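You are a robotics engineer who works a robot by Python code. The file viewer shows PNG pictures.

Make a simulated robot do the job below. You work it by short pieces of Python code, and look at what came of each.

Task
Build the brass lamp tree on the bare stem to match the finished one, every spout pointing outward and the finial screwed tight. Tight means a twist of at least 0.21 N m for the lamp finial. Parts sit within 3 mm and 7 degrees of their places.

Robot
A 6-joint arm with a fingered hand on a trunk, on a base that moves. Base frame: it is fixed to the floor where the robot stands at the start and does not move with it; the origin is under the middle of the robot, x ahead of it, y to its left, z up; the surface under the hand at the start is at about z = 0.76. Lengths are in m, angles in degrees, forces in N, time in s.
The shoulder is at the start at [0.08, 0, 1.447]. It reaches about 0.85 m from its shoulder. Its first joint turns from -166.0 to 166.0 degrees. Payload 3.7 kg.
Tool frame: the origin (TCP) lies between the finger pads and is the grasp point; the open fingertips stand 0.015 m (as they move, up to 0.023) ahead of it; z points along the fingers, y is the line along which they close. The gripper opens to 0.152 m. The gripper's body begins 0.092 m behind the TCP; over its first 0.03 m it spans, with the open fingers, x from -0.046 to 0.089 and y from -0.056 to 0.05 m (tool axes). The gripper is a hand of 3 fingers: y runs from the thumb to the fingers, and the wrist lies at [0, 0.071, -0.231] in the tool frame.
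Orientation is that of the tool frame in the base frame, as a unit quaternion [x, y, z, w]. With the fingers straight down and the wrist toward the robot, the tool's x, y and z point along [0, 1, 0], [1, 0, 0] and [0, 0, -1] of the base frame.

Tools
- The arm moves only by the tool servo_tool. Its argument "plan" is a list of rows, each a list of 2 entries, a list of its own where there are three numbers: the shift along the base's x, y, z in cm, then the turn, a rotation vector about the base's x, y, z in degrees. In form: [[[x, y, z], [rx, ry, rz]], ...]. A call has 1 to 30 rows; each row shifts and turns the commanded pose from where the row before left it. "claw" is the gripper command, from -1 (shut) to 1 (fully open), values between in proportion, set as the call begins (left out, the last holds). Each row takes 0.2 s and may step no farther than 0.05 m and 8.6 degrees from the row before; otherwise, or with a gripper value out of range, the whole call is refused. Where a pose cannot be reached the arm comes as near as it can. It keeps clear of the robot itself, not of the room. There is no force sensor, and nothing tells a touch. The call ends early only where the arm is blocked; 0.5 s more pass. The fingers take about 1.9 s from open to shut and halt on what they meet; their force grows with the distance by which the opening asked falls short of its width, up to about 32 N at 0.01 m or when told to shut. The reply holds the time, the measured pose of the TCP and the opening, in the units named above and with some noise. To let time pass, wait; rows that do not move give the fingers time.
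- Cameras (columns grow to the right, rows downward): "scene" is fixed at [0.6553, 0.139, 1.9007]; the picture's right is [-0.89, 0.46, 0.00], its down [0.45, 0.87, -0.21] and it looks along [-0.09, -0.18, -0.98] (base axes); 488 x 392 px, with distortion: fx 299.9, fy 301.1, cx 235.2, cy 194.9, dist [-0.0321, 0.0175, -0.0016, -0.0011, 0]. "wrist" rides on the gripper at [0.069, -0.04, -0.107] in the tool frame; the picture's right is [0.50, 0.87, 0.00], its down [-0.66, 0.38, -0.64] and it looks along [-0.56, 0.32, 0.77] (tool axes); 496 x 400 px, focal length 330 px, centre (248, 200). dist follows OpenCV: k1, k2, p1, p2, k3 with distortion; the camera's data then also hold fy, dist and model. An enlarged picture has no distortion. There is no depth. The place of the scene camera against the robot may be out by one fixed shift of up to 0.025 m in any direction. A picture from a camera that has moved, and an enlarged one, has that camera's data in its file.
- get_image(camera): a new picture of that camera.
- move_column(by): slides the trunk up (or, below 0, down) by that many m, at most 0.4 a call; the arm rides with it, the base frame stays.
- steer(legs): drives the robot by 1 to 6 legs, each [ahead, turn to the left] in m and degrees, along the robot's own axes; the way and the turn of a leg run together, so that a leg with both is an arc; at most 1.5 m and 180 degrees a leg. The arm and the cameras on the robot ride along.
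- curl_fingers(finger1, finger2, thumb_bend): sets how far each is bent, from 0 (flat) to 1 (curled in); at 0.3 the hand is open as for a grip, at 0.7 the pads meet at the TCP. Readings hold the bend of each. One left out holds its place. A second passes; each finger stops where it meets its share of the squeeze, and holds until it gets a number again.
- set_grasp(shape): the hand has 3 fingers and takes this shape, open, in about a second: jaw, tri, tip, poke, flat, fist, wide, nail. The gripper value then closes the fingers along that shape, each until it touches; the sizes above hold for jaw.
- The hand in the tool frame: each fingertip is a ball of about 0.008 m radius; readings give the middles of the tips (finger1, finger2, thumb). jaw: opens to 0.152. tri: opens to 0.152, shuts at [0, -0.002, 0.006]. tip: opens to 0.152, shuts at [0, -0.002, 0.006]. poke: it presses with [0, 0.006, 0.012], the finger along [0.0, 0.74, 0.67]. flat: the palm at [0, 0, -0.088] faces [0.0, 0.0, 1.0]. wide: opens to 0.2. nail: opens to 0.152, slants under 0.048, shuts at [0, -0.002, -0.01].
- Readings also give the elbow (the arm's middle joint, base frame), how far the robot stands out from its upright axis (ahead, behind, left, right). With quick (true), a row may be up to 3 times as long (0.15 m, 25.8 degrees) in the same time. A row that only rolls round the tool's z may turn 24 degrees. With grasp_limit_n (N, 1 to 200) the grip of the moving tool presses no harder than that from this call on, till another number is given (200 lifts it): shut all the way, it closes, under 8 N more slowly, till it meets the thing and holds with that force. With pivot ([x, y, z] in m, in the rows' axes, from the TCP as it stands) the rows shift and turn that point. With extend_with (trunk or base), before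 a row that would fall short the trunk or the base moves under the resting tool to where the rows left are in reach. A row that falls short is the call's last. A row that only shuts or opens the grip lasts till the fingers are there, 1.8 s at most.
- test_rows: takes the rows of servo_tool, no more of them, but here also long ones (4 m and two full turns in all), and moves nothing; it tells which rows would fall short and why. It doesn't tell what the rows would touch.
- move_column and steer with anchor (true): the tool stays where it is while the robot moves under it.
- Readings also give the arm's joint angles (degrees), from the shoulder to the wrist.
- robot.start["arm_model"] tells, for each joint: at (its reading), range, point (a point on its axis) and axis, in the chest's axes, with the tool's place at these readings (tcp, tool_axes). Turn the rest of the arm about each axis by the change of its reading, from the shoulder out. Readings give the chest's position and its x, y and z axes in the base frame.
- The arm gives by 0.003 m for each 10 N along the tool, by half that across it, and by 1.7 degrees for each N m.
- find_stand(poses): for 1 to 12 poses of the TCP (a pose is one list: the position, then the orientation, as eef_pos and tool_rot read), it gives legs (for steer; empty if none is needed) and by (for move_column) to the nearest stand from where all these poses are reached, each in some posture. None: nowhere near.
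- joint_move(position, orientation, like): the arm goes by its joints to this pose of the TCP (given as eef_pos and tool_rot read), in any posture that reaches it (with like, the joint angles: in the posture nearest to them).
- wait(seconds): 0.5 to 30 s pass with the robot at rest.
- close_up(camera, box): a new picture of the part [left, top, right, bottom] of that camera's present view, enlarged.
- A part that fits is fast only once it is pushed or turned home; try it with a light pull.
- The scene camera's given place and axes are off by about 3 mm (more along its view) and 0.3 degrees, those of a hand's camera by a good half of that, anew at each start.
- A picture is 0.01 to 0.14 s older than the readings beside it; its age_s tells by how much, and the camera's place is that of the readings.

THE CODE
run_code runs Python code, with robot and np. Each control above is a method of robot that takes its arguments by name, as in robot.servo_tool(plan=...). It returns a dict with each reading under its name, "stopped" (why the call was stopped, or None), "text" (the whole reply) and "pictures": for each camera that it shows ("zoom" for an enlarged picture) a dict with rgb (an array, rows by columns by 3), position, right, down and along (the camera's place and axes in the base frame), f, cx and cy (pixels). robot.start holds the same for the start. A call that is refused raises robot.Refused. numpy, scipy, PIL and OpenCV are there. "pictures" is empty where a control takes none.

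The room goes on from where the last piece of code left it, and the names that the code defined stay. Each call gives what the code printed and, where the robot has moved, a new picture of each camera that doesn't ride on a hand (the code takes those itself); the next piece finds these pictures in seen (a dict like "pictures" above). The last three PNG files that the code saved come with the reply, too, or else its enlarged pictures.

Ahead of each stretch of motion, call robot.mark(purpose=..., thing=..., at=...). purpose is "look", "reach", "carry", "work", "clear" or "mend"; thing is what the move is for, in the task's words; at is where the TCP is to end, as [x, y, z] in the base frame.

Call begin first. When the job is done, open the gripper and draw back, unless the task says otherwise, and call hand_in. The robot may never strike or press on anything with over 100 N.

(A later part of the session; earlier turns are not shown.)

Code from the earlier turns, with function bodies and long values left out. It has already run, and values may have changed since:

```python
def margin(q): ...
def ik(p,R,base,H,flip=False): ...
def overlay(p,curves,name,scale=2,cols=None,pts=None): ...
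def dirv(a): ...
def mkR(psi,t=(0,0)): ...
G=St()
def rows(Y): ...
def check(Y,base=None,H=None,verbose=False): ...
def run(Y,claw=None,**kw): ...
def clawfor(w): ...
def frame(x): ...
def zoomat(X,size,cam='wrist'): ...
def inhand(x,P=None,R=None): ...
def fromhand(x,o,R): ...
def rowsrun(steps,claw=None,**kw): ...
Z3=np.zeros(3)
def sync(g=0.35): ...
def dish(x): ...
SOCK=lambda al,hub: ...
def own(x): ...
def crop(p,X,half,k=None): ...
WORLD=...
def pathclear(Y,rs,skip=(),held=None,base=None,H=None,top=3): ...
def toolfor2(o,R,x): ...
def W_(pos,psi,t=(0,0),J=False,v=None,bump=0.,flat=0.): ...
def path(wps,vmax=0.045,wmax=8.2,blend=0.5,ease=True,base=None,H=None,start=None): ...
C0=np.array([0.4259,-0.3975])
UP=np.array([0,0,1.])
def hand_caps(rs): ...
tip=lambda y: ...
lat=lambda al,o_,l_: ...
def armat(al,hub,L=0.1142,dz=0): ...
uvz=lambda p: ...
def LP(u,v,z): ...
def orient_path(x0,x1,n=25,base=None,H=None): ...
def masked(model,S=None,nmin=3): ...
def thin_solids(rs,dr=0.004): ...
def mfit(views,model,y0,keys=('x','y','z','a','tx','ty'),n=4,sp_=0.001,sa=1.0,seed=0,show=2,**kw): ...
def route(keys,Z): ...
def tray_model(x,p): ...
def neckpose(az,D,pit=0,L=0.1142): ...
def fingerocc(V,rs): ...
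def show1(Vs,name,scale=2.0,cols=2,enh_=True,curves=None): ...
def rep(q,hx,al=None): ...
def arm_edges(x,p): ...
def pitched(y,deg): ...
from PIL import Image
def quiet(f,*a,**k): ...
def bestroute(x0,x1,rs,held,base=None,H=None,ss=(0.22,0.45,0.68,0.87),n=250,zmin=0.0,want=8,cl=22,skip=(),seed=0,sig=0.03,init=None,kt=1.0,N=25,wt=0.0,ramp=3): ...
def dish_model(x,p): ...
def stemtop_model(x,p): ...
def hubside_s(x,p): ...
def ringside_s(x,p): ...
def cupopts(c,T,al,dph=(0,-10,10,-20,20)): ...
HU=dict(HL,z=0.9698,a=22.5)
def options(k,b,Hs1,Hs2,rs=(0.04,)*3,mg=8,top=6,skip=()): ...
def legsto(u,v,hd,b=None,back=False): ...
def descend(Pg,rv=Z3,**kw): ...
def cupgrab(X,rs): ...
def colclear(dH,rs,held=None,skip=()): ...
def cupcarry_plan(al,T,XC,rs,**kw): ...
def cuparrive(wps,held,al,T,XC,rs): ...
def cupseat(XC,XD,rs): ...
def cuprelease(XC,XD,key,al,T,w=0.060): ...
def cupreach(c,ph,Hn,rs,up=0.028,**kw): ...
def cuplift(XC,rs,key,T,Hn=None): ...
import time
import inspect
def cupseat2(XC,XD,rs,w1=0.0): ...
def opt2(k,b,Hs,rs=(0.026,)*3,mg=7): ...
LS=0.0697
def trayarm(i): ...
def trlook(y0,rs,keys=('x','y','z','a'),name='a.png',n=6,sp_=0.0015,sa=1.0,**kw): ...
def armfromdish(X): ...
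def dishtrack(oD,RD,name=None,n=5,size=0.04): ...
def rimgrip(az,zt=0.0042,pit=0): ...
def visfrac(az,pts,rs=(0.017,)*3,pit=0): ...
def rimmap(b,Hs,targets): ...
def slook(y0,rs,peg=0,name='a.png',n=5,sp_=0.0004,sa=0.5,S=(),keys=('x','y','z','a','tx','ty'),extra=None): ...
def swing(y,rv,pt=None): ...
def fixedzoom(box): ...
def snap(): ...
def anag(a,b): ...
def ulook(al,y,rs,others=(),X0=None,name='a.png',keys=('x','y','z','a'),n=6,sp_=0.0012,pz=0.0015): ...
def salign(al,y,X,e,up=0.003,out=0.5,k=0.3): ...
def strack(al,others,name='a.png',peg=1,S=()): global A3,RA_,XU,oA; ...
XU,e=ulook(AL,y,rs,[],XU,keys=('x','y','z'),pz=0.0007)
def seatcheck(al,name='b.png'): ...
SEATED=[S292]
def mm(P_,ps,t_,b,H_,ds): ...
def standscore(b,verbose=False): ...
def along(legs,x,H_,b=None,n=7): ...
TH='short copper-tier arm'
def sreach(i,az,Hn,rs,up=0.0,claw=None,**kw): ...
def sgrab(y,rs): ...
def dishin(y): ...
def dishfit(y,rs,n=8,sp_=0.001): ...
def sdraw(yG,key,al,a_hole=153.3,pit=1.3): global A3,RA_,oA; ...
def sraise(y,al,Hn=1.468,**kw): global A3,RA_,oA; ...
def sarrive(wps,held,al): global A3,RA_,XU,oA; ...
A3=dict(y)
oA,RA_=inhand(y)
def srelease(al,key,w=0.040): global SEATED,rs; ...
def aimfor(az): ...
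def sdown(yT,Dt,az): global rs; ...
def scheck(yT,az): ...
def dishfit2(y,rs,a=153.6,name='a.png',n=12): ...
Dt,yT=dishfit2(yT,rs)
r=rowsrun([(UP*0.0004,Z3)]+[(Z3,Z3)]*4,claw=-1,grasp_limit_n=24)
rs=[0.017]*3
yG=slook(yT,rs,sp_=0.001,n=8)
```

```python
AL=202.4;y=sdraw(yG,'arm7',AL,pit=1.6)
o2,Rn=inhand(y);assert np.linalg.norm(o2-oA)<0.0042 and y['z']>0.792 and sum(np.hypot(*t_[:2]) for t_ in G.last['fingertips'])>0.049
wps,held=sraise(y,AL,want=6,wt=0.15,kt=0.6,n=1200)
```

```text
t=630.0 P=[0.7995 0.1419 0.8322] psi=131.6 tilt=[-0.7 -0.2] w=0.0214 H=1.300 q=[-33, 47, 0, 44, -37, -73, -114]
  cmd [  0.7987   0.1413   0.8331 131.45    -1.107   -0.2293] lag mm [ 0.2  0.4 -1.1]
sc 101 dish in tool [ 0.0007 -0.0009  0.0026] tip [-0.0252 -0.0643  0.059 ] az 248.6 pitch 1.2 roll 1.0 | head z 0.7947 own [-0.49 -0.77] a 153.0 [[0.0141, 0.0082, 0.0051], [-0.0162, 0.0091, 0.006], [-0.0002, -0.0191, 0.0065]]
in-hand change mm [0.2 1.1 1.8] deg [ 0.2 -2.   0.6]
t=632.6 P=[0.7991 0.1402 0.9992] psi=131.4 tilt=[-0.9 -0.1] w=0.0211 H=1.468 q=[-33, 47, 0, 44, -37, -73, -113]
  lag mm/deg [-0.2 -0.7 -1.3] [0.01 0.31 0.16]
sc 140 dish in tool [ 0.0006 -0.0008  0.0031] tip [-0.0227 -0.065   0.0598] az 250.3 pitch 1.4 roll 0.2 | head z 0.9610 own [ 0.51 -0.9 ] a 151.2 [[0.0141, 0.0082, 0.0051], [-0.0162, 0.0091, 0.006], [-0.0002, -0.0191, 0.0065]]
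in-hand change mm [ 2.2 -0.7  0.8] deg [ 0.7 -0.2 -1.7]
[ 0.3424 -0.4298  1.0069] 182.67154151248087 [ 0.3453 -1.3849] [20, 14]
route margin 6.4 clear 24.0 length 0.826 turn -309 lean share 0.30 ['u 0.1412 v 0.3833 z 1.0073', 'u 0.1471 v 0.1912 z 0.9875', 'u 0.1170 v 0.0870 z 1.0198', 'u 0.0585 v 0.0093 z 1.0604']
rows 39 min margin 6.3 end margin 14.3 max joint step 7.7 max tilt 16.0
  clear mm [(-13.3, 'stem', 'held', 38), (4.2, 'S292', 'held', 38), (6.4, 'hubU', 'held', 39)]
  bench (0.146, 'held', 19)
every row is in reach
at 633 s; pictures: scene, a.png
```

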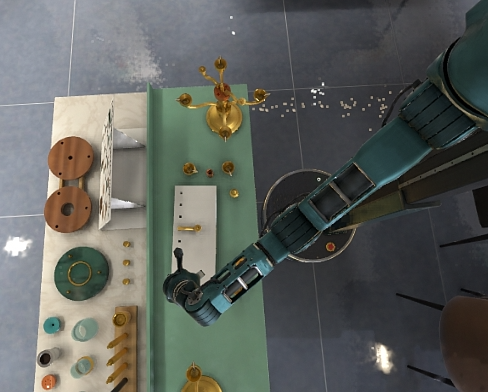

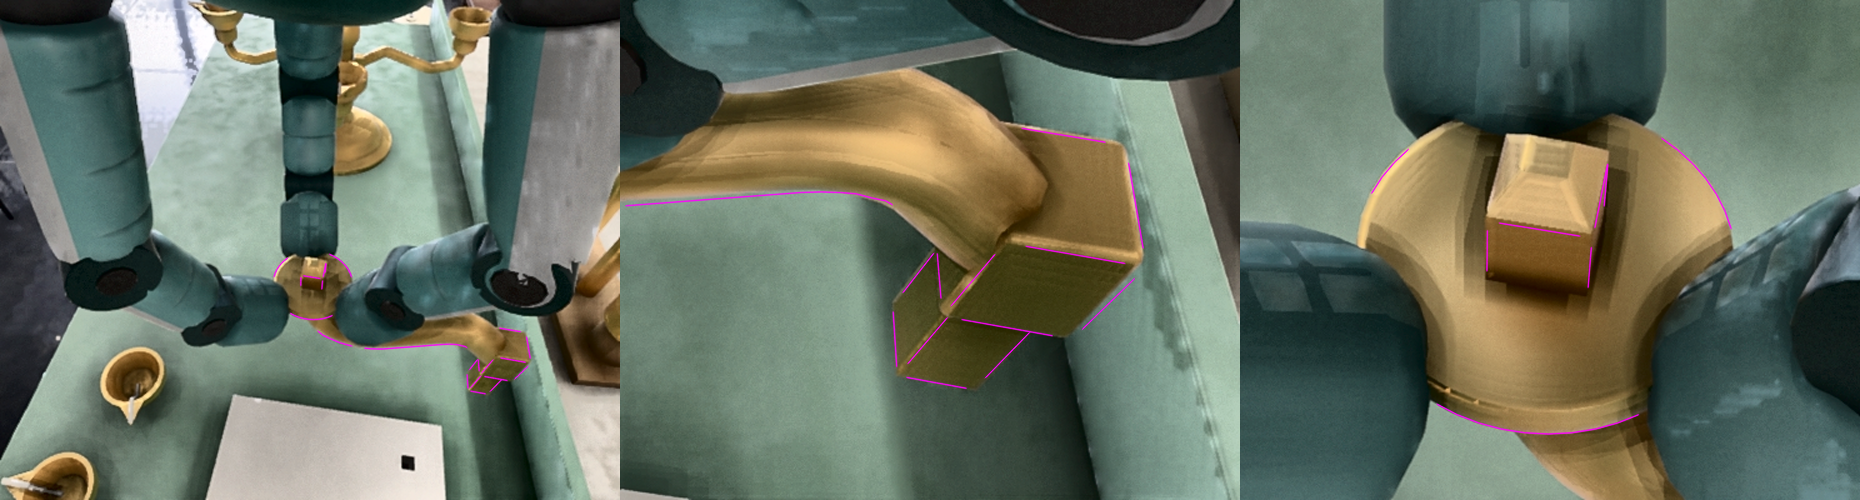

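```python
Pf,psf,tf=toolfor2(oA,RA_,armat(AL,HU,LS));Pp=Pf+UP*0.036+np.r_[dirv(AL),0]*0.008
best=None
for seed,(oo,ll) in enumerate([(0.03,-0.02),(0.04,-0.035),(0.03,0.0)]):
    Pq=Pp+np.r_[dirv(AL),0]*oo+np.r_[dirv(AL+90),0]*ll+UP*0.008
    init=np.array([LP(0.10,0.40,1.0),LP(0.06,0.24,0.99),LP(-0.04,0.16,1.02),LP(-0.11,0.08,1.05)])
    w_=bestroute(G.cmd,np.r_[Pq,psf+6,tf],rs,held,n=1200,cl=28,want=6,wt=0.15,kt=0.6,ramp=6,N=37,seed=seed,init=init)
    xl=w_[-1]['x'];w_=w_+[W_(Pp,xl[3]-6,tf,v=0.022)]
    Y=path(w_,start=G.cmd,wmax=8.4,blend=0.4);check(Y);c=pathclear(Y[:-2],rs,(),held);globals()[f'wps{seed}']=w_
```

```text
route margin 1.0 clear 27.5 length 0.822 turn -303 lean share 1.20 ['u 0.0956 v 0.4676 z 0.9688', 'u 0.0285 v 0.3184 z 0.9649', 'u -0.0703 v 0.2051 z 0.9474', 'u -0.1383 v 0.0359 z 0.9840']
rows 40 min margin 0.9 end margin 14.3 max joint step 10.9 max tilt 58.0
  clear mm [(23.3, 'hubU', 'held', 38), (27.1, 'S112', 'thp', 35), (27.7, 'C157', 'held', 34)]
route margin 0.6 clear 28.0 length 0.817 turn -303 lean share 1.14 ['u 0.0837 v 0.4561 z 0.9566', 'u -0.0073 v 0.3180 z 0.9322', 'u -0.0902 v 0.2089 z 0.9526', 'u -0.1369 v 0.0528 z 0.9779']
rows 41 min margin 0.5 end margin 14.3 max joint step 11.0 max tilt 54.9
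  clear mm [(21.5, 'hubU', 'held', 39), (27.1, 'S112', 'thp', 35), (28.3, 'C157', 'held', 36)]
route margin 0.8 clear 27.7 length 0.874 turn -303 lean share 1.20 ['u 0.1250 v 0.4244 z 1.0258', 'u 0.0780 v 0.3065 z 1.0130', 'u -0.0808 v 0.1763 z 0.9601', 'u -0.1404 v 0.0337 z 0.9852']
rows 40 min margin 0.6 end margin 14.3 max joint step 14.0 max tilt 57.5
  clear mm [(21.4, 'hubU', 'held', 38), (25.1, 'S112', 'held', 36), (27.3, 'C157', 'held', 34)]
at 633 s; pictures: none, as the robot has not moved
```

```python
for u_,v_,z_ in ((0.0,0.2,1.02),(-0.04,0.17,1.03),(0.04,0.2,1.02),(-0.1,0.1,1.04),(-0.13,0.02,1.05),(-0.12,-0.05,1.05)):
    print(u_,v_,z_,[(ps,round(margin(ik(LP(u_,v_,z_),mkR(ps),G.base,G.H)))) for ps in (-80,-100,-120,-140,-160,-177)])
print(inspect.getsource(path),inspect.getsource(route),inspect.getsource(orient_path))
```

```text
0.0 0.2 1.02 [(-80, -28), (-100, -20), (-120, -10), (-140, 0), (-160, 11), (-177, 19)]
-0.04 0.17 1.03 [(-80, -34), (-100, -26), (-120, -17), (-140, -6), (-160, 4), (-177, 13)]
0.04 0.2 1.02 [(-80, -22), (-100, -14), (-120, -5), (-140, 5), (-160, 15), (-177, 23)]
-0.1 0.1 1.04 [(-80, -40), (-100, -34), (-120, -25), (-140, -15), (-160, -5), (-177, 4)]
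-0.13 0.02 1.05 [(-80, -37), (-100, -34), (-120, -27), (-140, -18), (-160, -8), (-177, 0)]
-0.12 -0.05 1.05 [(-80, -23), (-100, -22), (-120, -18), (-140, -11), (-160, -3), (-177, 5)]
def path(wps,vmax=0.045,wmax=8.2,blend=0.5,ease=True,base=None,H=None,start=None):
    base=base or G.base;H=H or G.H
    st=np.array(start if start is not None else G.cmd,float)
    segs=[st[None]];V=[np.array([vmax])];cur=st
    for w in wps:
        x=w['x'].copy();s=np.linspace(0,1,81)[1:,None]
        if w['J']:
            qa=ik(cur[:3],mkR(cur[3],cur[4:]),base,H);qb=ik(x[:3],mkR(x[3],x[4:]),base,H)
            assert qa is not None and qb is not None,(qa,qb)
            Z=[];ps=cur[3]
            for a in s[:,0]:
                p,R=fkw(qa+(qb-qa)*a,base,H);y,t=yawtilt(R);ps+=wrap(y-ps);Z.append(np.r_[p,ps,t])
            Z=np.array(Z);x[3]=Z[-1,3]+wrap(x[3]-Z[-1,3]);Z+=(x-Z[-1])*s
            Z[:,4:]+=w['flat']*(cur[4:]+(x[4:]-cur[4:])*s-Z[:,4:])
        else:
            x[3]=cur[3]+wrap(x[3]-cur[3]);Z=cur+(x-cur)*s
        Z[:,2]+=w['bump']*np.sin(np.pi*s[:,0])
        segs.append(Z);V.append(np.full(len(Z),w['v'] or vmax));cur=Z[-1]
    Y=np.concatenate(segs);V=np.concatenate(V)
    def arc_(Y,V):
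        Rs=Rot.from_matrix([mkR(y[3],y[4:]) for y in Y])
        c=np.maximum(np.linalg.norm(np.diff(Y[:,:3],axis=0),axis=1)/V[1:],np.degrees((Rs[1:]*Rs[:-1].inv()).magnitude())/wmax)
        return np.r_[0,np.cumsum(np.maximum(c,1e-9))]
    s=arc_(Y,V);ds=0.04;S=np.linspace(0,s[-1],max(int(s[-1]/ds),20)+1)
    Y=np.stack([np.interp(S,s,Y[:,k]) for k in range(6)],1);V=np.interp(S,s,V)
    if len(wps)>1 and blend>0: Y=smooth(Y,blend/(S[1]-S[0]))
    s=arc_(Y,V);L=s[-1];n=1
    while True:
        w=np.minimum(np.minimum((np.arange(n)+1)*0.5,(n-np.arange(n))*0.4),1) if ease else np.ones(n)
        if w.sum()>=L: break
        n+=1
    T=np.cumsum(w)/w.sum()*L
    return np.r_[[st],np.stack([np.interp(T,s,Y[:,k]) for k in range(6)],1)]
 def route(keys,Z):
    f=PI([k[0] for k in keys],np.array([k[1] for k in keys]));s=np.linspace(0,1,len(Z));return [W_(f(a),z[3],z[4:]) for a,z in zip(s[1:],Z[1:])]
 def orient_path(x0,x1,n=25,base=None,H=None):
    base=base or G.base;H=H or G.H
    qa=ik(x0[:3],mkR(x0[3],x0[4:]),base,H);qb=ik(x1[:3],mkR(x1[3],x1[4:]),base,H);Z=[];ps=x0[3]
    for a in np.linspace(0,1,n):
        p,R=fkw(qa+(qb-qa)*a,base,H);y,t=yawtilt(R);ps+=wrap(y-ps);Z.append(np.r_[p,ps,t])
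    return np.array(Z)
at 633 s; pictures: none, as the robot has not moved
```

```python
from scipy.spatial import cKDTree
def route6(x0,x1,rs,held,K0,n=2500,N=49,want=6,cl=25,ramp=5,wt=0.15,seed=0,skip=(),H=None,zmin=0.0):
    H=H or G.H;base=G.base;rng=np.random.default_rng(seed);s=np.linspace(0,1,N);x0=np.array(x0,float);x1=np.array(x1,float);K=np.array(K0,float);ss=np.linspace(0,1,len(K)+2)
    cl_=lambda y: (quiet(pathclear,np.array([y,y]),rs,skip,held,base,H) or [(99,)])[0][0]
    c0,c1=cl_(x0),cl_(x1);C=np.concatenate([v for k,v in WORLD.items() if k not in skip]);tree=cKDTree(C[:,:3]);caps=[(a,b,r) for nm,a,b,r in hand_caps(rs)]+list(held or [])
    nn=[max(2,int(np.linalg.norm(b-a)/0.008)+1) for a,b,r in caps];pts=np.concatenate([a+(b-a)*np.linspace(0,1,k)[:,None] for (a,b,r),k in zip(caps,nn)]);rad=np.concatenate([[r]*k for (a,b,r),k in zip(caps,nn)])
    def curve(K):
        Y=CubicSpline(ss,np.vstack([x0,K,x1]),bc_type='natural')(np.linspace(0,1,161));c=np.linalg.norm(np.diff(Y[:,:3],axis=0),axis=1)+np.linalg.norm(np.diff(Y[:,3:],axis=0),axis=1)*0.0015
        c=np.r_[0,np.cumsum(c)];return np.stack([np.interp(s*c[-1],c,Y[:,k]) for k in range(6)],1)
    def ev(K):
        Y=curve(K);Rs=[mkR(p[3],p[4:]) for p in Y];Q_=[ik(p[:3],R_,base,H) for p,R_ in zip(Y,Rs)];m_=np.array([margin(q) for q in Q_]);df=np.minimum(m_-np.minimum(want,np.minimum(m_[0]+np.arange(N),m_[-1]+np.arange(N)[::-1])),0)
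        D=np.linalg.norm(np.diff(Y[:,:3],axis=0),axis=1);d0=np.r_[0,np.cumsum(D)];need=np.minimum(cl,np.minimum(c0+d0*1e3*0.35,c1+(d0[-1]-d0)*1e3*0.35))
        jump=max([np.abs(a-b).max() for a,b in zip(Q_[:-1],Q_[1:]) if a is not None and b is not None]+[0])
        X_=np.array([p[:3]+pts@R_.T for p,R_ in zip(Y,Rs)]);d,i=tree.query(X_.reshape(-1,3),distance_upper_bound=0.12);i=np.minimum(i,len(C)-1)
        cc=np.minimum(((d-C[i,3]).reshape(N,-1)-rad).min(1),(X_[:,:,2]-rad).min(1)-0.76)*1e3;dc=np.minimum(cc-need,0)[1:-1]
        tl=np.linalg.norm(Y[:,4:],axis=1).max();ro=np.abs(np.diff(Y[:,3])).sum()-abs(x1[3]-x0[3]);acc=np.linalg.norm(np.diff(Y[:,:3],2,axis=0),axis=1).sum();at=np.linalg.norm(np.diff(Y[:,4:],axis=0),axis=1).sum()
        return df.min()+df.mean()+dc.min()+dc.mean()-D.sum()*25-acc*60-max(0,jump-25)-wt*tl-ro*0.1-at*0.02-max(0,zmin-Y[1:-1,2].min())*1000,m_.min(),cc[3:-3].min(),D.sum(),tl,Y
    b=ev(K);sc=np.array([0.02,0.02,0.015,12,5,5])
    for i in range(n):
        sg=rng.choice([0.1,0.3,1]);w=np.exp(-0.5*((np.arange(len(K))-rng.uniform(-0.5,len(K)-0.5))/rng.choice([0.4,0.9,1.8]))**2)[:,None]
        K2=K+w*rng.normal(size=6)*(rng.random(6)<0.6)*sc*sg;e=ev(K2)
        if e[0]>b[0]: K,b=K2,e
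    print('route cost %.1f margin %.1f clear %.1f length %.3f tilt %.0f'%b[:5],[uvz(k[:3])+' psi %.0f'%k[3] for k in K]);return [W_(y[:3],y[3],y[4:]) for y in b[5][1:]],b[0]
from scipy.interpolate import CubicSpline
x1=np.r_[Pp,psf-360,tf];t0_=time.time()
KA=[np.r_[LP(*p),ps,0,0] for p,ps in (((0.14,0.48,1.0),60),((0.15,0.34,0.99),-30),((0.11,0.22,1.02),-120),((0.03,0.1,1.09),-165),((-0.05,-0.01,1.10),-175))]
KB=[np.r_[LP(*p),ps,0,0] for p,ps in (((0.14,0.48,1.0),50),((0.13,0.33,0.98),-60),((0.0,0.24,1.0),-160),((-0.14,0.12,1.01),-178),((-0.16,-0.02,1.04),-178))]
wA,cA=route6(G.cmd,x1,rs,held,KA,n=1500);print(time.time()-t0_)
wB,cB=route6(G.cmd,x1,rs,held,KB,n=1500)
for w_ in (wA,wB):
    Y=path(w_,start=G.cmd,wmax=8.4,blend=0.4);check(Y);c=pathclear(Y[:-2],rs,(),held)
```

```text
route cost -26.6 margin 6.1 clear 29.7 length 0.812 tilt 13 ['u 0.1554 v 0.4918 z 0.9932 psi 58', 'u 0.1607 v 0.3411 z 0.9871 psi -31', 'u 0.1281 v 0.2198 z 1.0069 psi -123', 'u 0.0292 v 0.0839 z 1.0656 psi -167', 'u -0.0643 v -0.0347 z 1.0699 psi -172']
29.863431215286255
route cost -30.5 margin 6.1 clear 25.0 length 0.908 tilt 9 ['u 0.1364 v 0.4826 z 0.9851 psi 43', 'u 0.1322 v 0.3337 z 0.9566 psi -61', 'u 0.0324 v 0.2357 z 0.9666 psi -149', 'u -0.1241 v 0.1021 z 0.9920 psi -175', 'u -0.1517 v -0.0324 z 1.0360 psi -177']
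rows 43 min margin 6.0 end margin 14.3 max joint step 10.4 max tilt 12.9
  clear mm [(10.7, 'stem', 'held', 41), (15.1, 'S112', 'held', 41), (35.8, 'hubU', 'held', 41)]
rows 46 min margin 6.0 end margin 14.3 max joint step 13.2 max tilt 9.4
  clear mm [(22.9, 'S112', 'held', 42), (30.0, 'C67', 'held', 37), (34.8, 'hubU', 'held', 44)]
at 633 s; pictures: none, as the robot has not moved
```

```python
y,e=sarrive(wB,held,AL)
```

```text
rows 30 min margin 5.9 end margin 14.3 max joint step 14.4 max tilt 9.3
  clear mm [(6.4, 'hubU', 'held', 30), (12.0, 'stem', 'held', 30), (19.7, 'S112', 'held', 30)]
Traceback (most recent call last):
  File "code524", line 1, in <module>
    y,e=sarrive(wB,held,AL)
        ~~~~~~~^^^^^^^^^^^^
  File "code510", line 3, in sarrive
    go(wps,rs,held)
    ~~^^^^^^^^^^^^^
  File "code410", line 7, in go
    if not ok or c<minclear or w>14: raise RuntimeError('path not ok')
                                     ^^^^^^^^^^^^^^^^^^^^^^^^^^^^^^^^^
RuntimeError: path not ok
at 633 s; pictures: none, as the robot has not moved
```

```python
def go(wps,rs,held=None,claw=None,skip=(),minclear=2,blend=0.4,wmax=8.4,**kw):
    """one flowing call; rows a little longer than usual where 30 would not do"""
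    w=wmax;v=0.045;Y=path(wps,start=G.cmd,wmax=w,blend=blend)
    while len(Y)>31 and w<15: w*=1.03;v=min(v*1.02,0.06);Y=path(wps,start=G.cmd,wmax=w,vmax=v,blend=blend)
    ok=check(Y);cl=pathclear(Y,rs,skip,held);c=cl[0][0] if cl else 99;print('  steps',round(w,1),round(v,3))
    R_=np.array(rows(Y));big=np.linalg.norm(R_[:,1],axis=1).max()>8.59 or np.linalg.norm(R_[:,0],axis=1).max()>4.99
    if not ok or c<minclear or len(Y)>31: raise RuntimeError('path not ok')
    if big: kw['quick']=True
    r=run(Y,claw,**kw);sync();return r
y,e=sarrive(wB,held,AL)
```

```text
rows 30 min margin 6.0 end margin 14.3 max joint step 16.5 max tilt 9.4
  clear mm [(6.4, 'hubU', 'held', 30), (12.0, 'stem', 'held', 30), (19.7, 'S112', 'held', 30)]
  steps 13.5 0.06
t=639.1 P=[ 0.3334 -0.4319  1.0433] psi=-177.2 tilt=[ 0.5 -1.2] w=0.0215 H=1.468 q=[67, 42, 0, 63, 42, -101, 100]
  lag mm/deg [-2.   1.1 -1.1] [0.16 0.16 0.05]
sc 120 dish in tool [ 0.0021 -0.0011  0.0013] tip [-0.0207 -0.0642  0.0594] az 249.8 pitch 2.7 roll -0.4 | head z 1.0064 own [ 0.43 -1.33] a 203.1 [[0.0141, 0.0082, 0.0051], [-0.0162, 0.0091, 0.006], [0.0003, -0.0199, 0.005]]
in-hand change mm [ 1.6  0.5 -0.4] deg [ 0.6 -1.2  0.5]
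   66 {'x': 0.4238, 'y': -0.3983, 'z': 0.9714, 'a': 22.0}
   66 {'x': 0.4238, 'y': -0.3983, 'z': 0.9714, 'a': 22.0}
scene minus wrist mm [ 2.7  2.2 -1.6]   out 7.3 left -1.2 up 14.0 roll,pitch [ 0.43 -1.33] yaw err 1.1
at 639 s; pictures: scene, a.png
```

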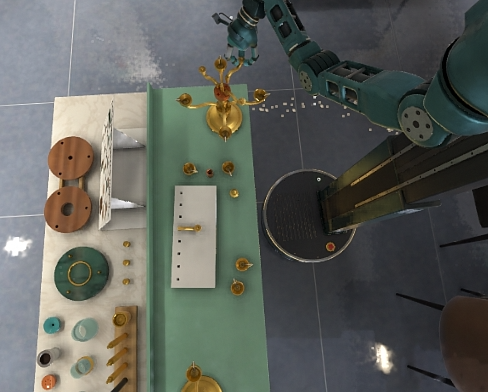

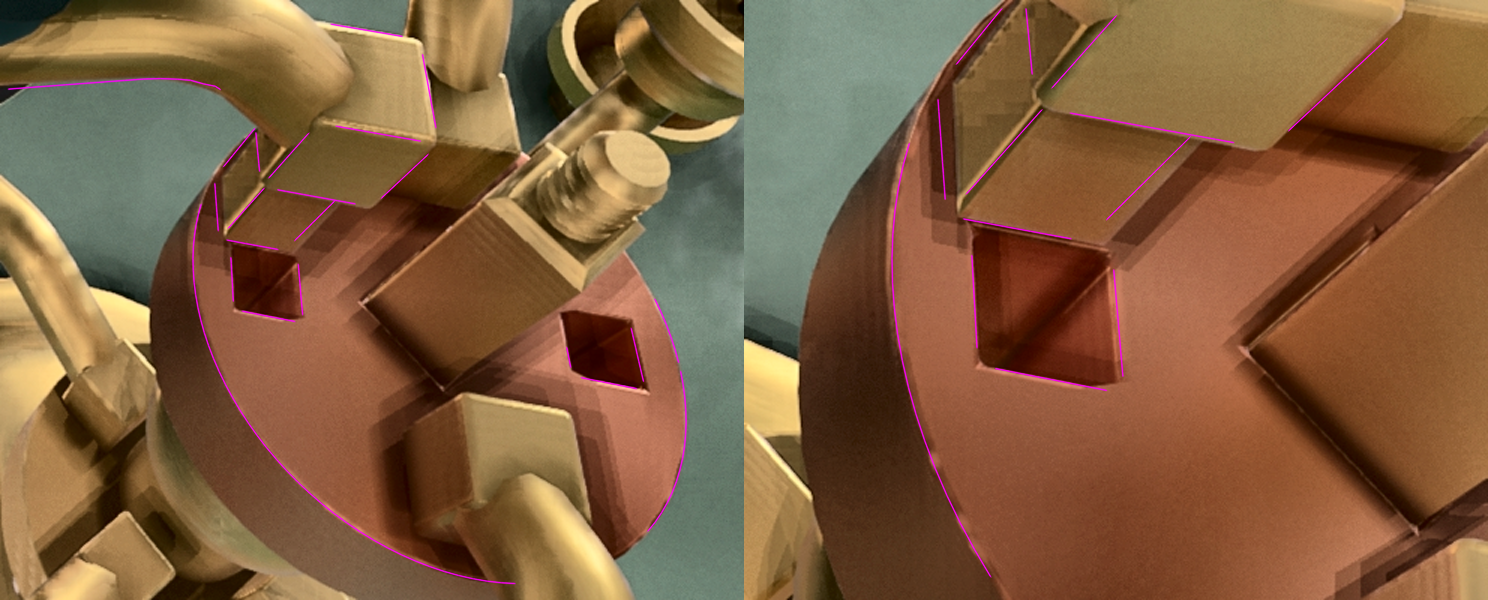

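```python
o_,R_=neckpose(250.3,(0.0006,-0.0008,0.0031),1.4,LS);y0=fromhand(A3,o_,R_)
ys=[slook(y0,rs,peg=1,sp_=0.0002,sa=0.2,n=2,name=None) for _ in range(2)]
y=ys[0];rep(y0,XU,AL-0.4);rep(y,XU,AL-0.4)
Zp=zoomat(frame(y0)[0]-UP*0.005,0.045);Zd=zoomat(dish(y0),0.04)
show1([Zp,Zp,Zd,Zd],'a.png',curves=[arm_edges(dict(y0,peg=1),Zp),arm_edges(dict(y,peg=1),Zp),arm_edges(dict(y0,peg=1),Zd),arm_edges(dict(y,peg=1),Zd)],scale=1.5)
```

```text
sc 115 dish in tool [ 0.0015 -0.0008  0.0025] tip [-0.0207 -0.0647  0.06  ] az 249.8 pitch 2.1 roll -1.2 | head z 1.0058 own [ 1.29 -0.81] a 203.0 [[0.0141, 0.0082, 0.0051], [-0.0162, 0.0091, 0.006], [0.0003, -0.0199, 0.005]]
sc 119 dish in tool [ 0.0016 -0.0009  0.0024] tip [-0.0207 -0.0647  0.0599] az 249.8 pitch 2.2 roll -1.2 | head z 1.0059 own [ 1.23 -0.83] a 203.0 [[0.0141, 0.0082, 0.0051], [-0.0162, 0.0091, 0.006], [0.0003, -0.0199, 0.005]]
   out 5.8 left -2.5 up 13.7 roll,pitch [ 0.03 -0.08] yaw err 0.5
   out 6.8 left -1.0 up 13.5 roll,pitch [ 1.29 -0.81] yaw err 1.0
at 639 s; pictures: a.png
```

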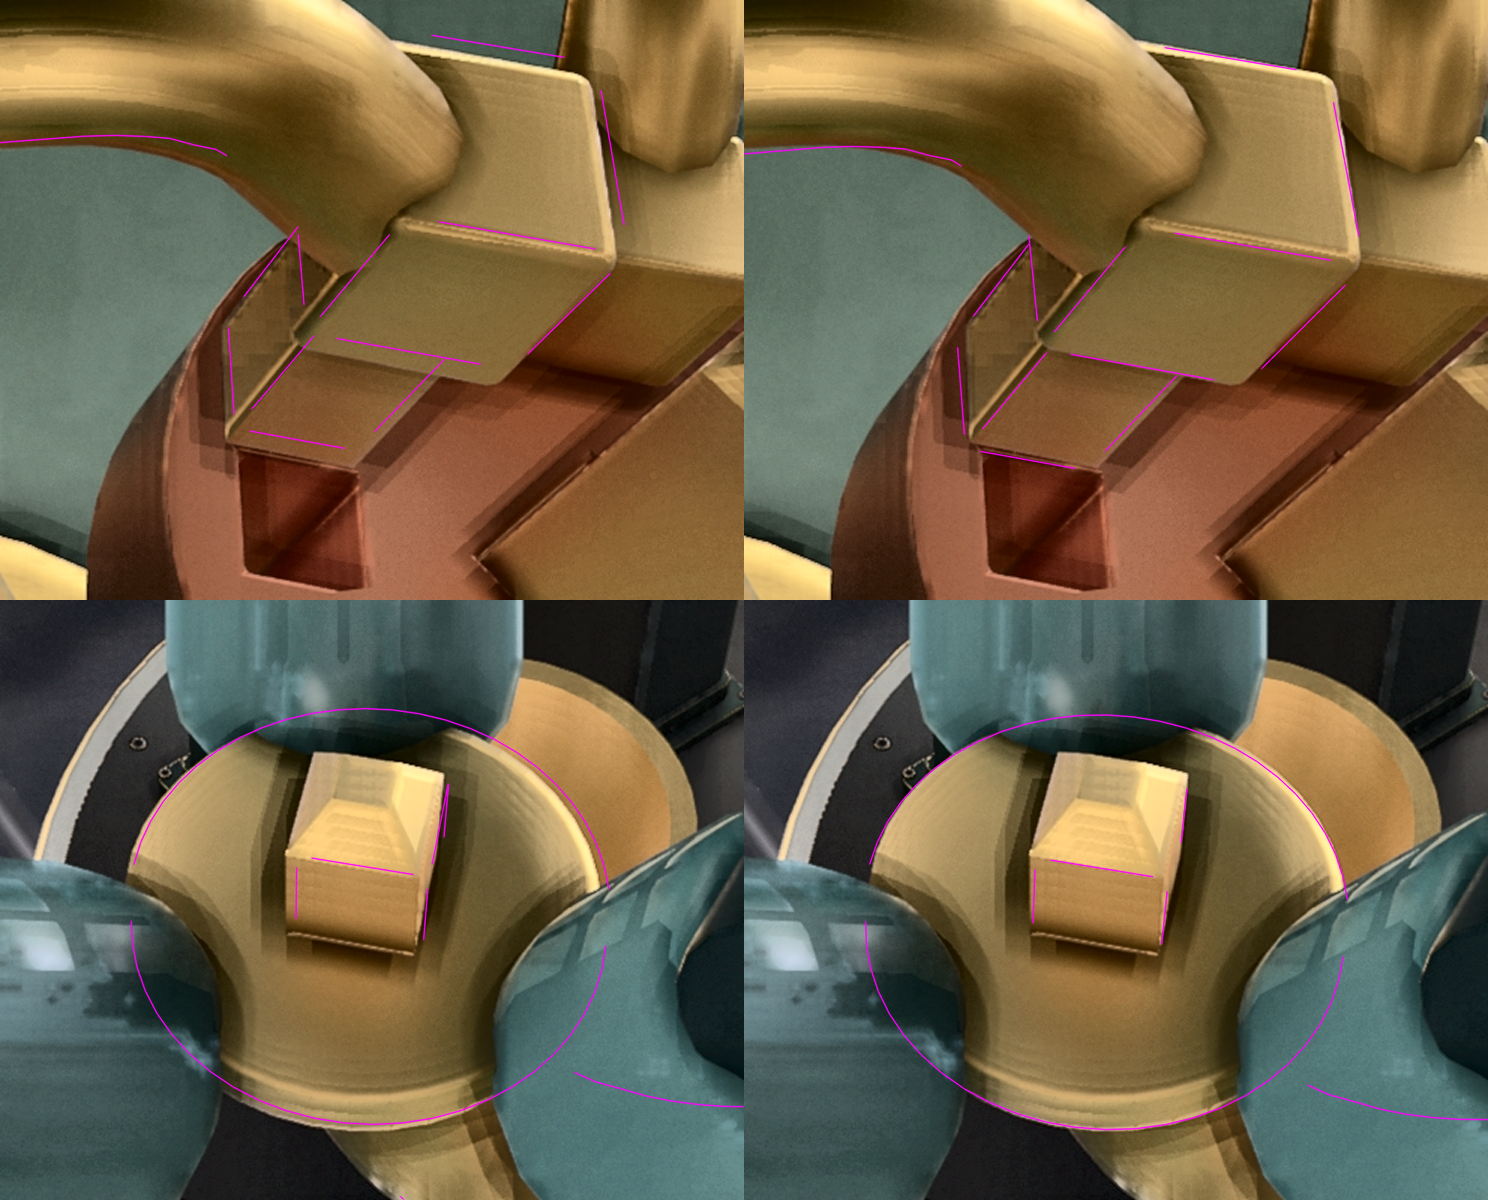

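```python
y=ys[1];oA,RA_=inhand(y);A3=dict(y);e=rep(y,XU,AL-0.4)
salign(AL,y,XU,e,up=0.0025,out=1.2)
y,e=strack(AL,SEATED)
```

```text
out 6.8 left -1.0 up 13.5 roll,pitch [ 1.23 -0.83] yaw err 1.0
t=640.4 P=[ 0.3399 -0.4322  1.0326] psi=-178.4 tilt=[ 1.6 -1.1] w=0.0215 H=1.468 q=[66, 42, 0, 60, 42, -99, 101]
  cmd [   0.3396   -0.4312    1.0317 -178.2906    1.5312   -0.9527] lag mm [-0.6 -0.7  0.4]
sc 133 dish in tool [ 0.0009 -0.0006  0.0032] tip [-0.0213 -0.0651  0.06  ] az 250.6 pitch 1.5 roll -0.5 | head z 0.9954 own [-0.66  0.08] a 201.0 [[0.0141, 0.0082, 0.0051], [-0.0162, 0.0091, 0.006], [0.0003, -0.0199, 0.005]]
in-hand change mm [-0.3 -0.2  0.1] deg [-0.8  0.7 -0.8]
   67 {'x': 0.4238, 'y': -0.3985, 'z': 0.9702}
   65 {'x': 0.4238, 'y': -0.3986, 'z': 0.9703}
scene minus wrist mm [ 2.7  2.4 -0.4]   out 0.1 left 1.4 up 4.3 roll,pitch [-0.66  0.08] yaw err -1.0
as carried   out 0.7 left 1.9 up 4.3 roll,pitch [ 0.1  -0.57] yaw err -0.2
at 640 s; pictures: scene, a.png
```

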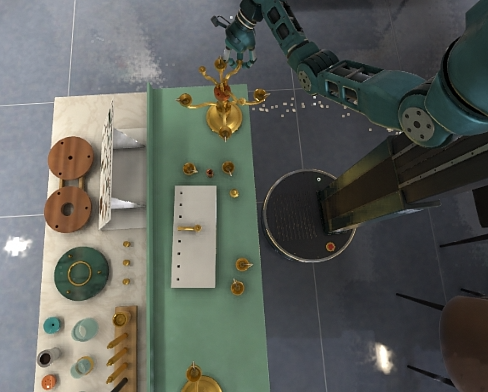

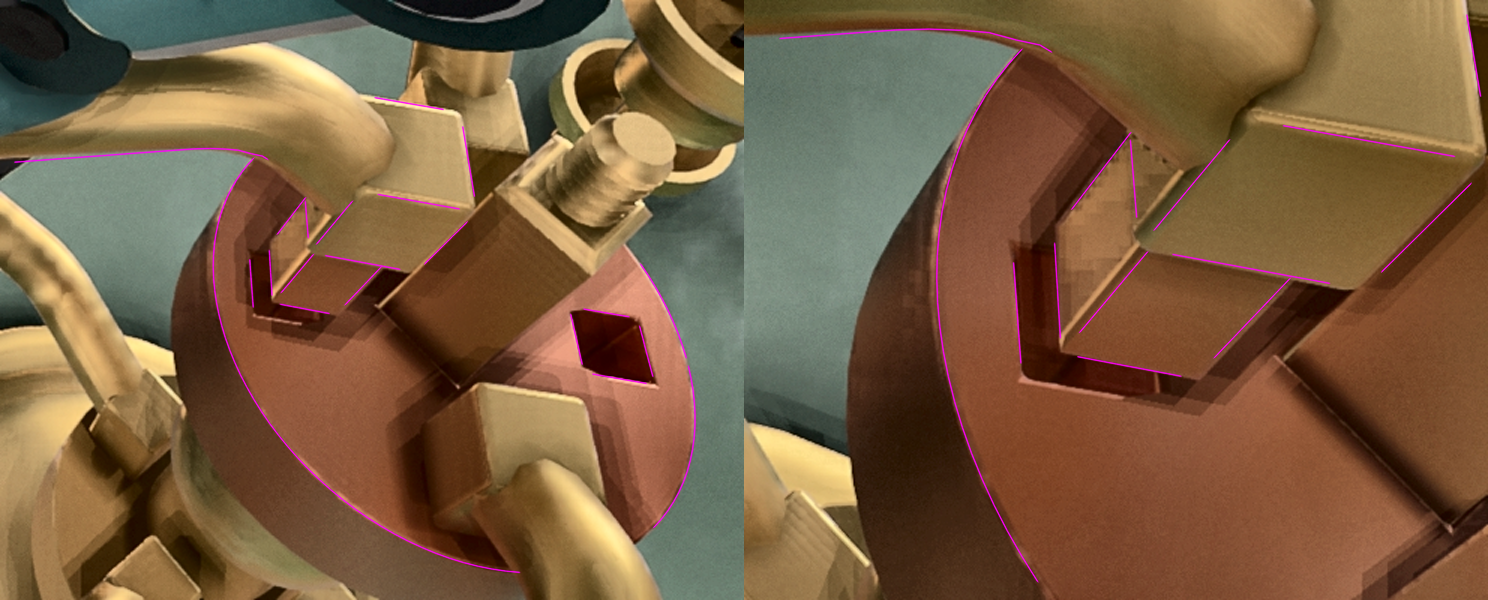

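```python
o2,Rn=inhand(y);oA,RA_=o2,Rn;A3=dict(y)
robot.mark(purpose='work',thing=TH,at=[float(v) for v in G.cmd[:3]-UP*0.025])
rv=np.r_[dirv(AL+90),0]*(-0.7)+UP*0.6+np.r_[dirv(AL),0]*0.3;d=swing(y,rv,tip(y))+lat(AL,1.1,-1.05)
rowsrun([(d*0.65-UP*0.001,rv*0.65),(d*0.35-UP*0.002,rv*0.35),(-UP*0.0025,Z3),(-UP*0.002,Z3)])
y,e=strack(AL,SEATED)
```

```text
t=641.7 P=[ 0.3395 -0.4319  1.0262] psi=-177.8 tilt=[ 1.2 -0.7] w=0.0217 H=1.468 q=[66, 42, 0, 59, 41, -98, 100]
  cmd [   0.339    -0.4307    1.0251 -177.6932    0.9942   -0.4066] lag mm [ 0.5 -0.4  0.7]
sc 118 dish in tool [ 0.0018 -0.001   0.0021] tip [-0.0211 -0.0648  0.0594] az 249.9 pitch 1.9 roll -0.5 | head z 0.9891 own [-0.3  -0.83] a 202.3 [[0.0138, 0.0085, 0.0054], [-0.0162, 0.0091, 0.006], [0.0003, -0.0199, 0.005]]
in-hand change mm [ 0.2  0.1 -0.6] deg [ 0.1 -0.4  0.7]
   66 {'x': 0.4233, 'y': -0.3989, 'z': 0.97}
   65 {'x': 0.4233, 'y': -0.3989, 'z': 0.97}
scene minus wrist mm [ 3.2  2.8 -0.2]   out 0.4 left 0.5 up -1.9 roll,pitch [-0.3  -0.83] yaw err 0.3
as carried   out 0.1 left 0.3 up -2.6 roll,pitch [-0.38 -0.4 ] yaw err -0.4
at 642 s; pictures: scene, a.png
```

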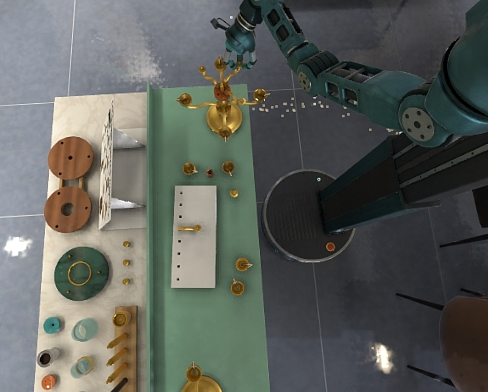

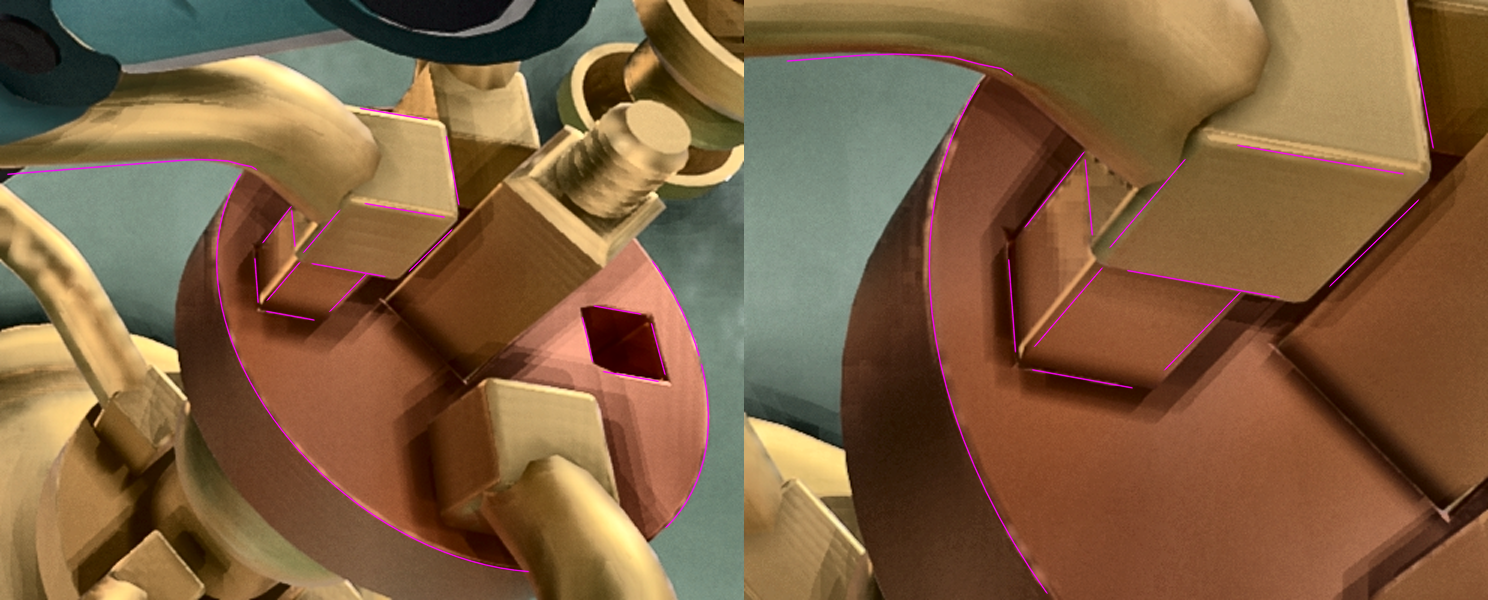

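```python
def sfeed(y,al,out=0.4,left=0.0,pit=-0.6):
    global A3,oA,RA_
    A3=dict(y);oA,RA_=inhand(y)
    rv=np.r_[dirv(al+90),0]*pit;d=swing(y,rv,SOCK(al,XU))+lat(al,out,left)
    rowsrun([(d*0.6-UP*0.0008,rv*0.6),(d*0.4-UP*0.002,rv*0.4),(-UP*0.003,Z3),(-UP*0.0022,Z3)])
    y,e=strack(al,SEATED,name='b.png')
    if e[2]>-0.0075 or own(y)[1]>0.8: print('CHECK');return y,e,False
    A3=dict(y);oA,RA_=inhand(y);dz=0.021+e[2]+0.0697*np.radians(max(0,-own(y)[1]))*0.8+0.0006;print('to go',dz)
    rowsrun([(-UP*dz*w,Z3) for w in (0.18,0.33,0.33,0.16)])
    y,e=strack(al,SEATED,peg=0);return y,e,True
y,e,okk=sfeed(y,AL,out=0.4,left=-0.2)
```

```text
t=643.0 P=[ 0.3406 -0.4309  1.0201] psi=-177.8 tilt=[ 0.9 -0. ] w=0.0217 H=1.468 q=[65, 42, 0, 58, 40, -97, 99]
  cmd [   0.3391   -0.4305    1.0178 -177.6972    0.7656    0.1481] lag mm [ 1.2 -0.7  1.8]
sc 108 dish in tool [ 0.0022 -0.0011  0.0014] tip [-0.0211 -0.0649  0.0586] az 249.7 pitch 1.9 roll -0.4 | head z 0.9829 own [-0.51 -1.5 ] a 202.5 [[0.0138, 0.0085, 0.0054], [-0.0162, 0.0091, 0.006], [0.0003, -0.0199, 0.005]]
in-hand change mm [ 0.1 -0.  -0.8] deg [-0.2  0.1  0.2]
   64 {'x': 0.4242, 'y': -0.3987, 'z': 0.9706}
   64 {'x': 0.4242, 'y': -0.3987, 'z': 0.9705}
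scene minus wrist mm [ 2.4  2.7 -0.8]   out 0.7 left -0.1 up -8.7 roll,pitch [-0.51 -1.5 ] yaw err 0.5
as carried   out 0.8 left -0.2 up -9.5 roll,pitch [-0.34 -1.55] yaw err 0.3
to go 0.014369352417160822
t=644.3 P=[ 0.3394 -0.431   1.0062] psi=-177.8 tilt=[ 0.8 -0.1] w=0.0221 H=1.468 q=[65, 42, 0, 55, 40, -95, 97]
  cmd [   0.3391   -0.4305    1.0034 -177.6972    0.7656    0.1481] lag mm [-0.3 -0.5  2.6]
sc 106 dish in tool [ 0.0017 -0.0005  0.0021] tip [-0.0234 -0.0663  0.0563] az 249.6 pitch -0.7 roll 0.5 | head z 0.9715 own [-1.24  1.11] a 202.6 [[0.0151, 0.0077, 0.007], [-0.0162, 0.0091, 0.006], [-0.0004, -0.018, 0.0052]]
in-hand change mm [-1.7 -0.6 -2.4] deg [-0.9  2.5  0.1]
   36 {'x': 0.4236, 'y': -0.3983, 'z': 0.9708}
   33 {'x': 0.4234, 'y': -0.3985, 'z': 0.9713}
scene minus wrist mm [ 2.9  2.2 -1. ]   out -0.7 left -1.5 up -20.3 roll,pitch [-1.24  1.11] yaw err 0.6
as carried   out 1.4 left 0.2 up -22.7 roll,pitch [-0.35 -1.43] yaw err 0.6
at 644 s; pictures: scene, b.png, a.png
```

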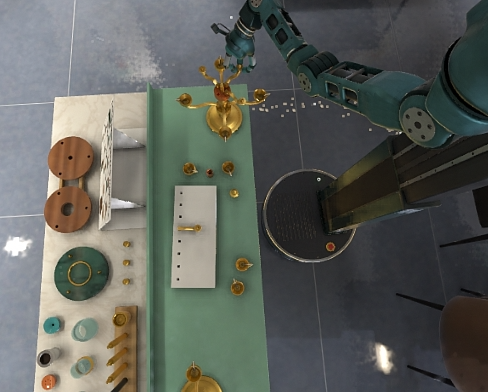

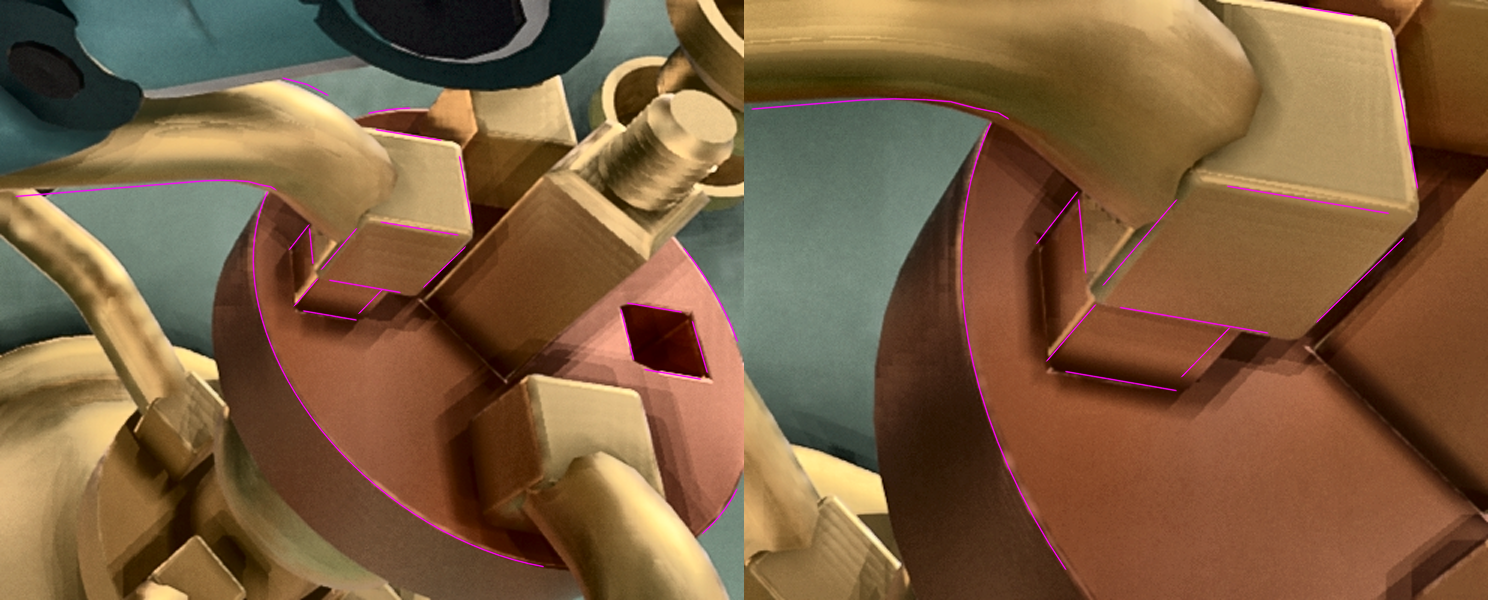

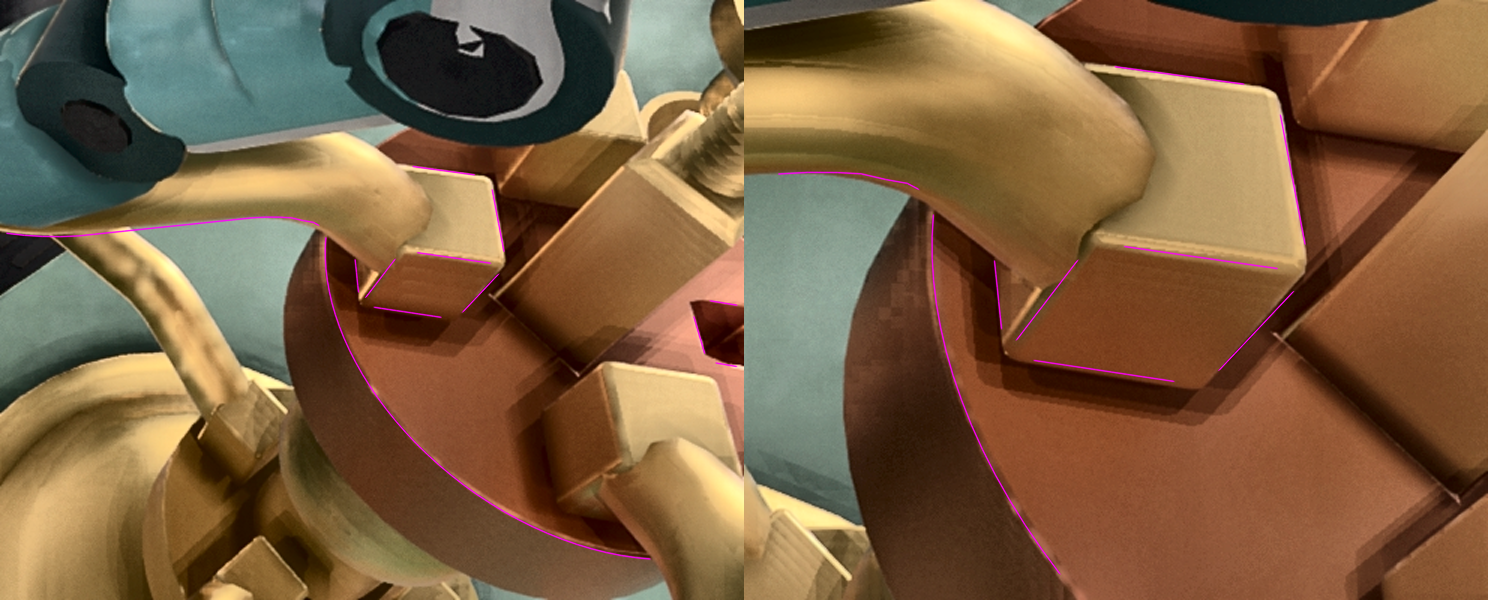

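```python
yS=seatcheck(AL,name='c.png')
Zs=zoomat(np.r_[C0,0.978]+np.r_[dirv(AL),0]*0.03,0.09,'scene');y0=armat(AL,HU,LS)
C_=crop(Zs,frame(y0)[0]+UP*0.008,70);print(C_['rgb'].shape)
Image.fromarray(np.concatenate([overlay(C_,tray_model(y0,C_),None,5),overlay(C_,[],None,5)],1)).save('a.png')
```

```text
65 {'x': 0.4265, 'y': -0.3968}
   88 {'z': 0.9719, 'a': 201.6, 'tx': 0.7, 'ty': -2.4}
   88 {'z': 0.9719, 'a': 201.6, 'tx': 0.6, 'ty': -2.4}
head above hub 2.1 mm [0.26 2.53]
(392, 488, 3)
at 644 s; pictures: none, as the robot has not moved
```

```python
A3=dict(y);oA,RA_=inhand(y)
rv=np.r_[dirv(AL+90),0]*(-3.0)+np.r_[dirv(AL),0]*0.6;d=swing(y,rv,SOCK(AL,XU));print(d)
rowsrun([(d*0.5-UP*0.0002,rv*0.5),(d*0.5-UP*0.0008,rv*0.5),(-UP*0.0012,Z3),(-UP*0.0008,Z3)])
y,e=strack(AL,SEATED,peg=0);yS=seatcheck(AL,name='c.png')
```

```text
[0.0017 0.0011 0.0036]
t=645.6 P=[ 0.3399 -0.4285  1.0067] psi=-177.7 tilt=[-1.   2.4] w=0.022 H=1.468 q=[64, 40, 0, 60, 38, -95, 98]
  cmd [   0.3408   -0.4294    1.004  -177.7164   -0.9321    2.6931] lag mm [-1.3  0.5  2.5]
sc 101 dish in tool [ 0.0021 -0.0005  0.0016] tip [-0.0224 -0.0678  0.054 ] az 250.2 pitch -2.1 roll 0.3 | head z 0.9704 own [-0.27 -0.54] a 202.1 [[0.0151, 0.0077, 0.007], [-0.0162, 0.0091, 0.006], [-0.0004, -0.018, 0.0052]]
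in-hand change mm [ 1.1 -1.1 -2.2] deg [ 0.3  1.4 -0.6]
   36 {'x': 0.4237, 'y': -0.3975, 'z': 0.9707}
   34 {'x': 0.4236, 'y': -0.3976, 'z': 0.9709}
scene minus wrist mm [ 2.8  1.4 -0.9]   out 0.2 left -0.9 up -21.2 roll,pitch [-0.27 -0.54] yaw err 0.1
as carried   out 1.4 left -2.3 up -23.4 roll,pitch [-0.56 -1.95] yaw err 0.7
   71 {'x': 0.4266, 'y': -0.3967}
   84 {'z': 0.97, 'a': 200.9, 'tx': -0.1, 'ty': -2.1}
   84 {'z': 0.9699, 'a': 201.0, 'tx': 0.3, 'ty': -2.2}
head above hub 0.2 mm [0.8  1.93]
at 646 s; pictures: scene, a.png
```

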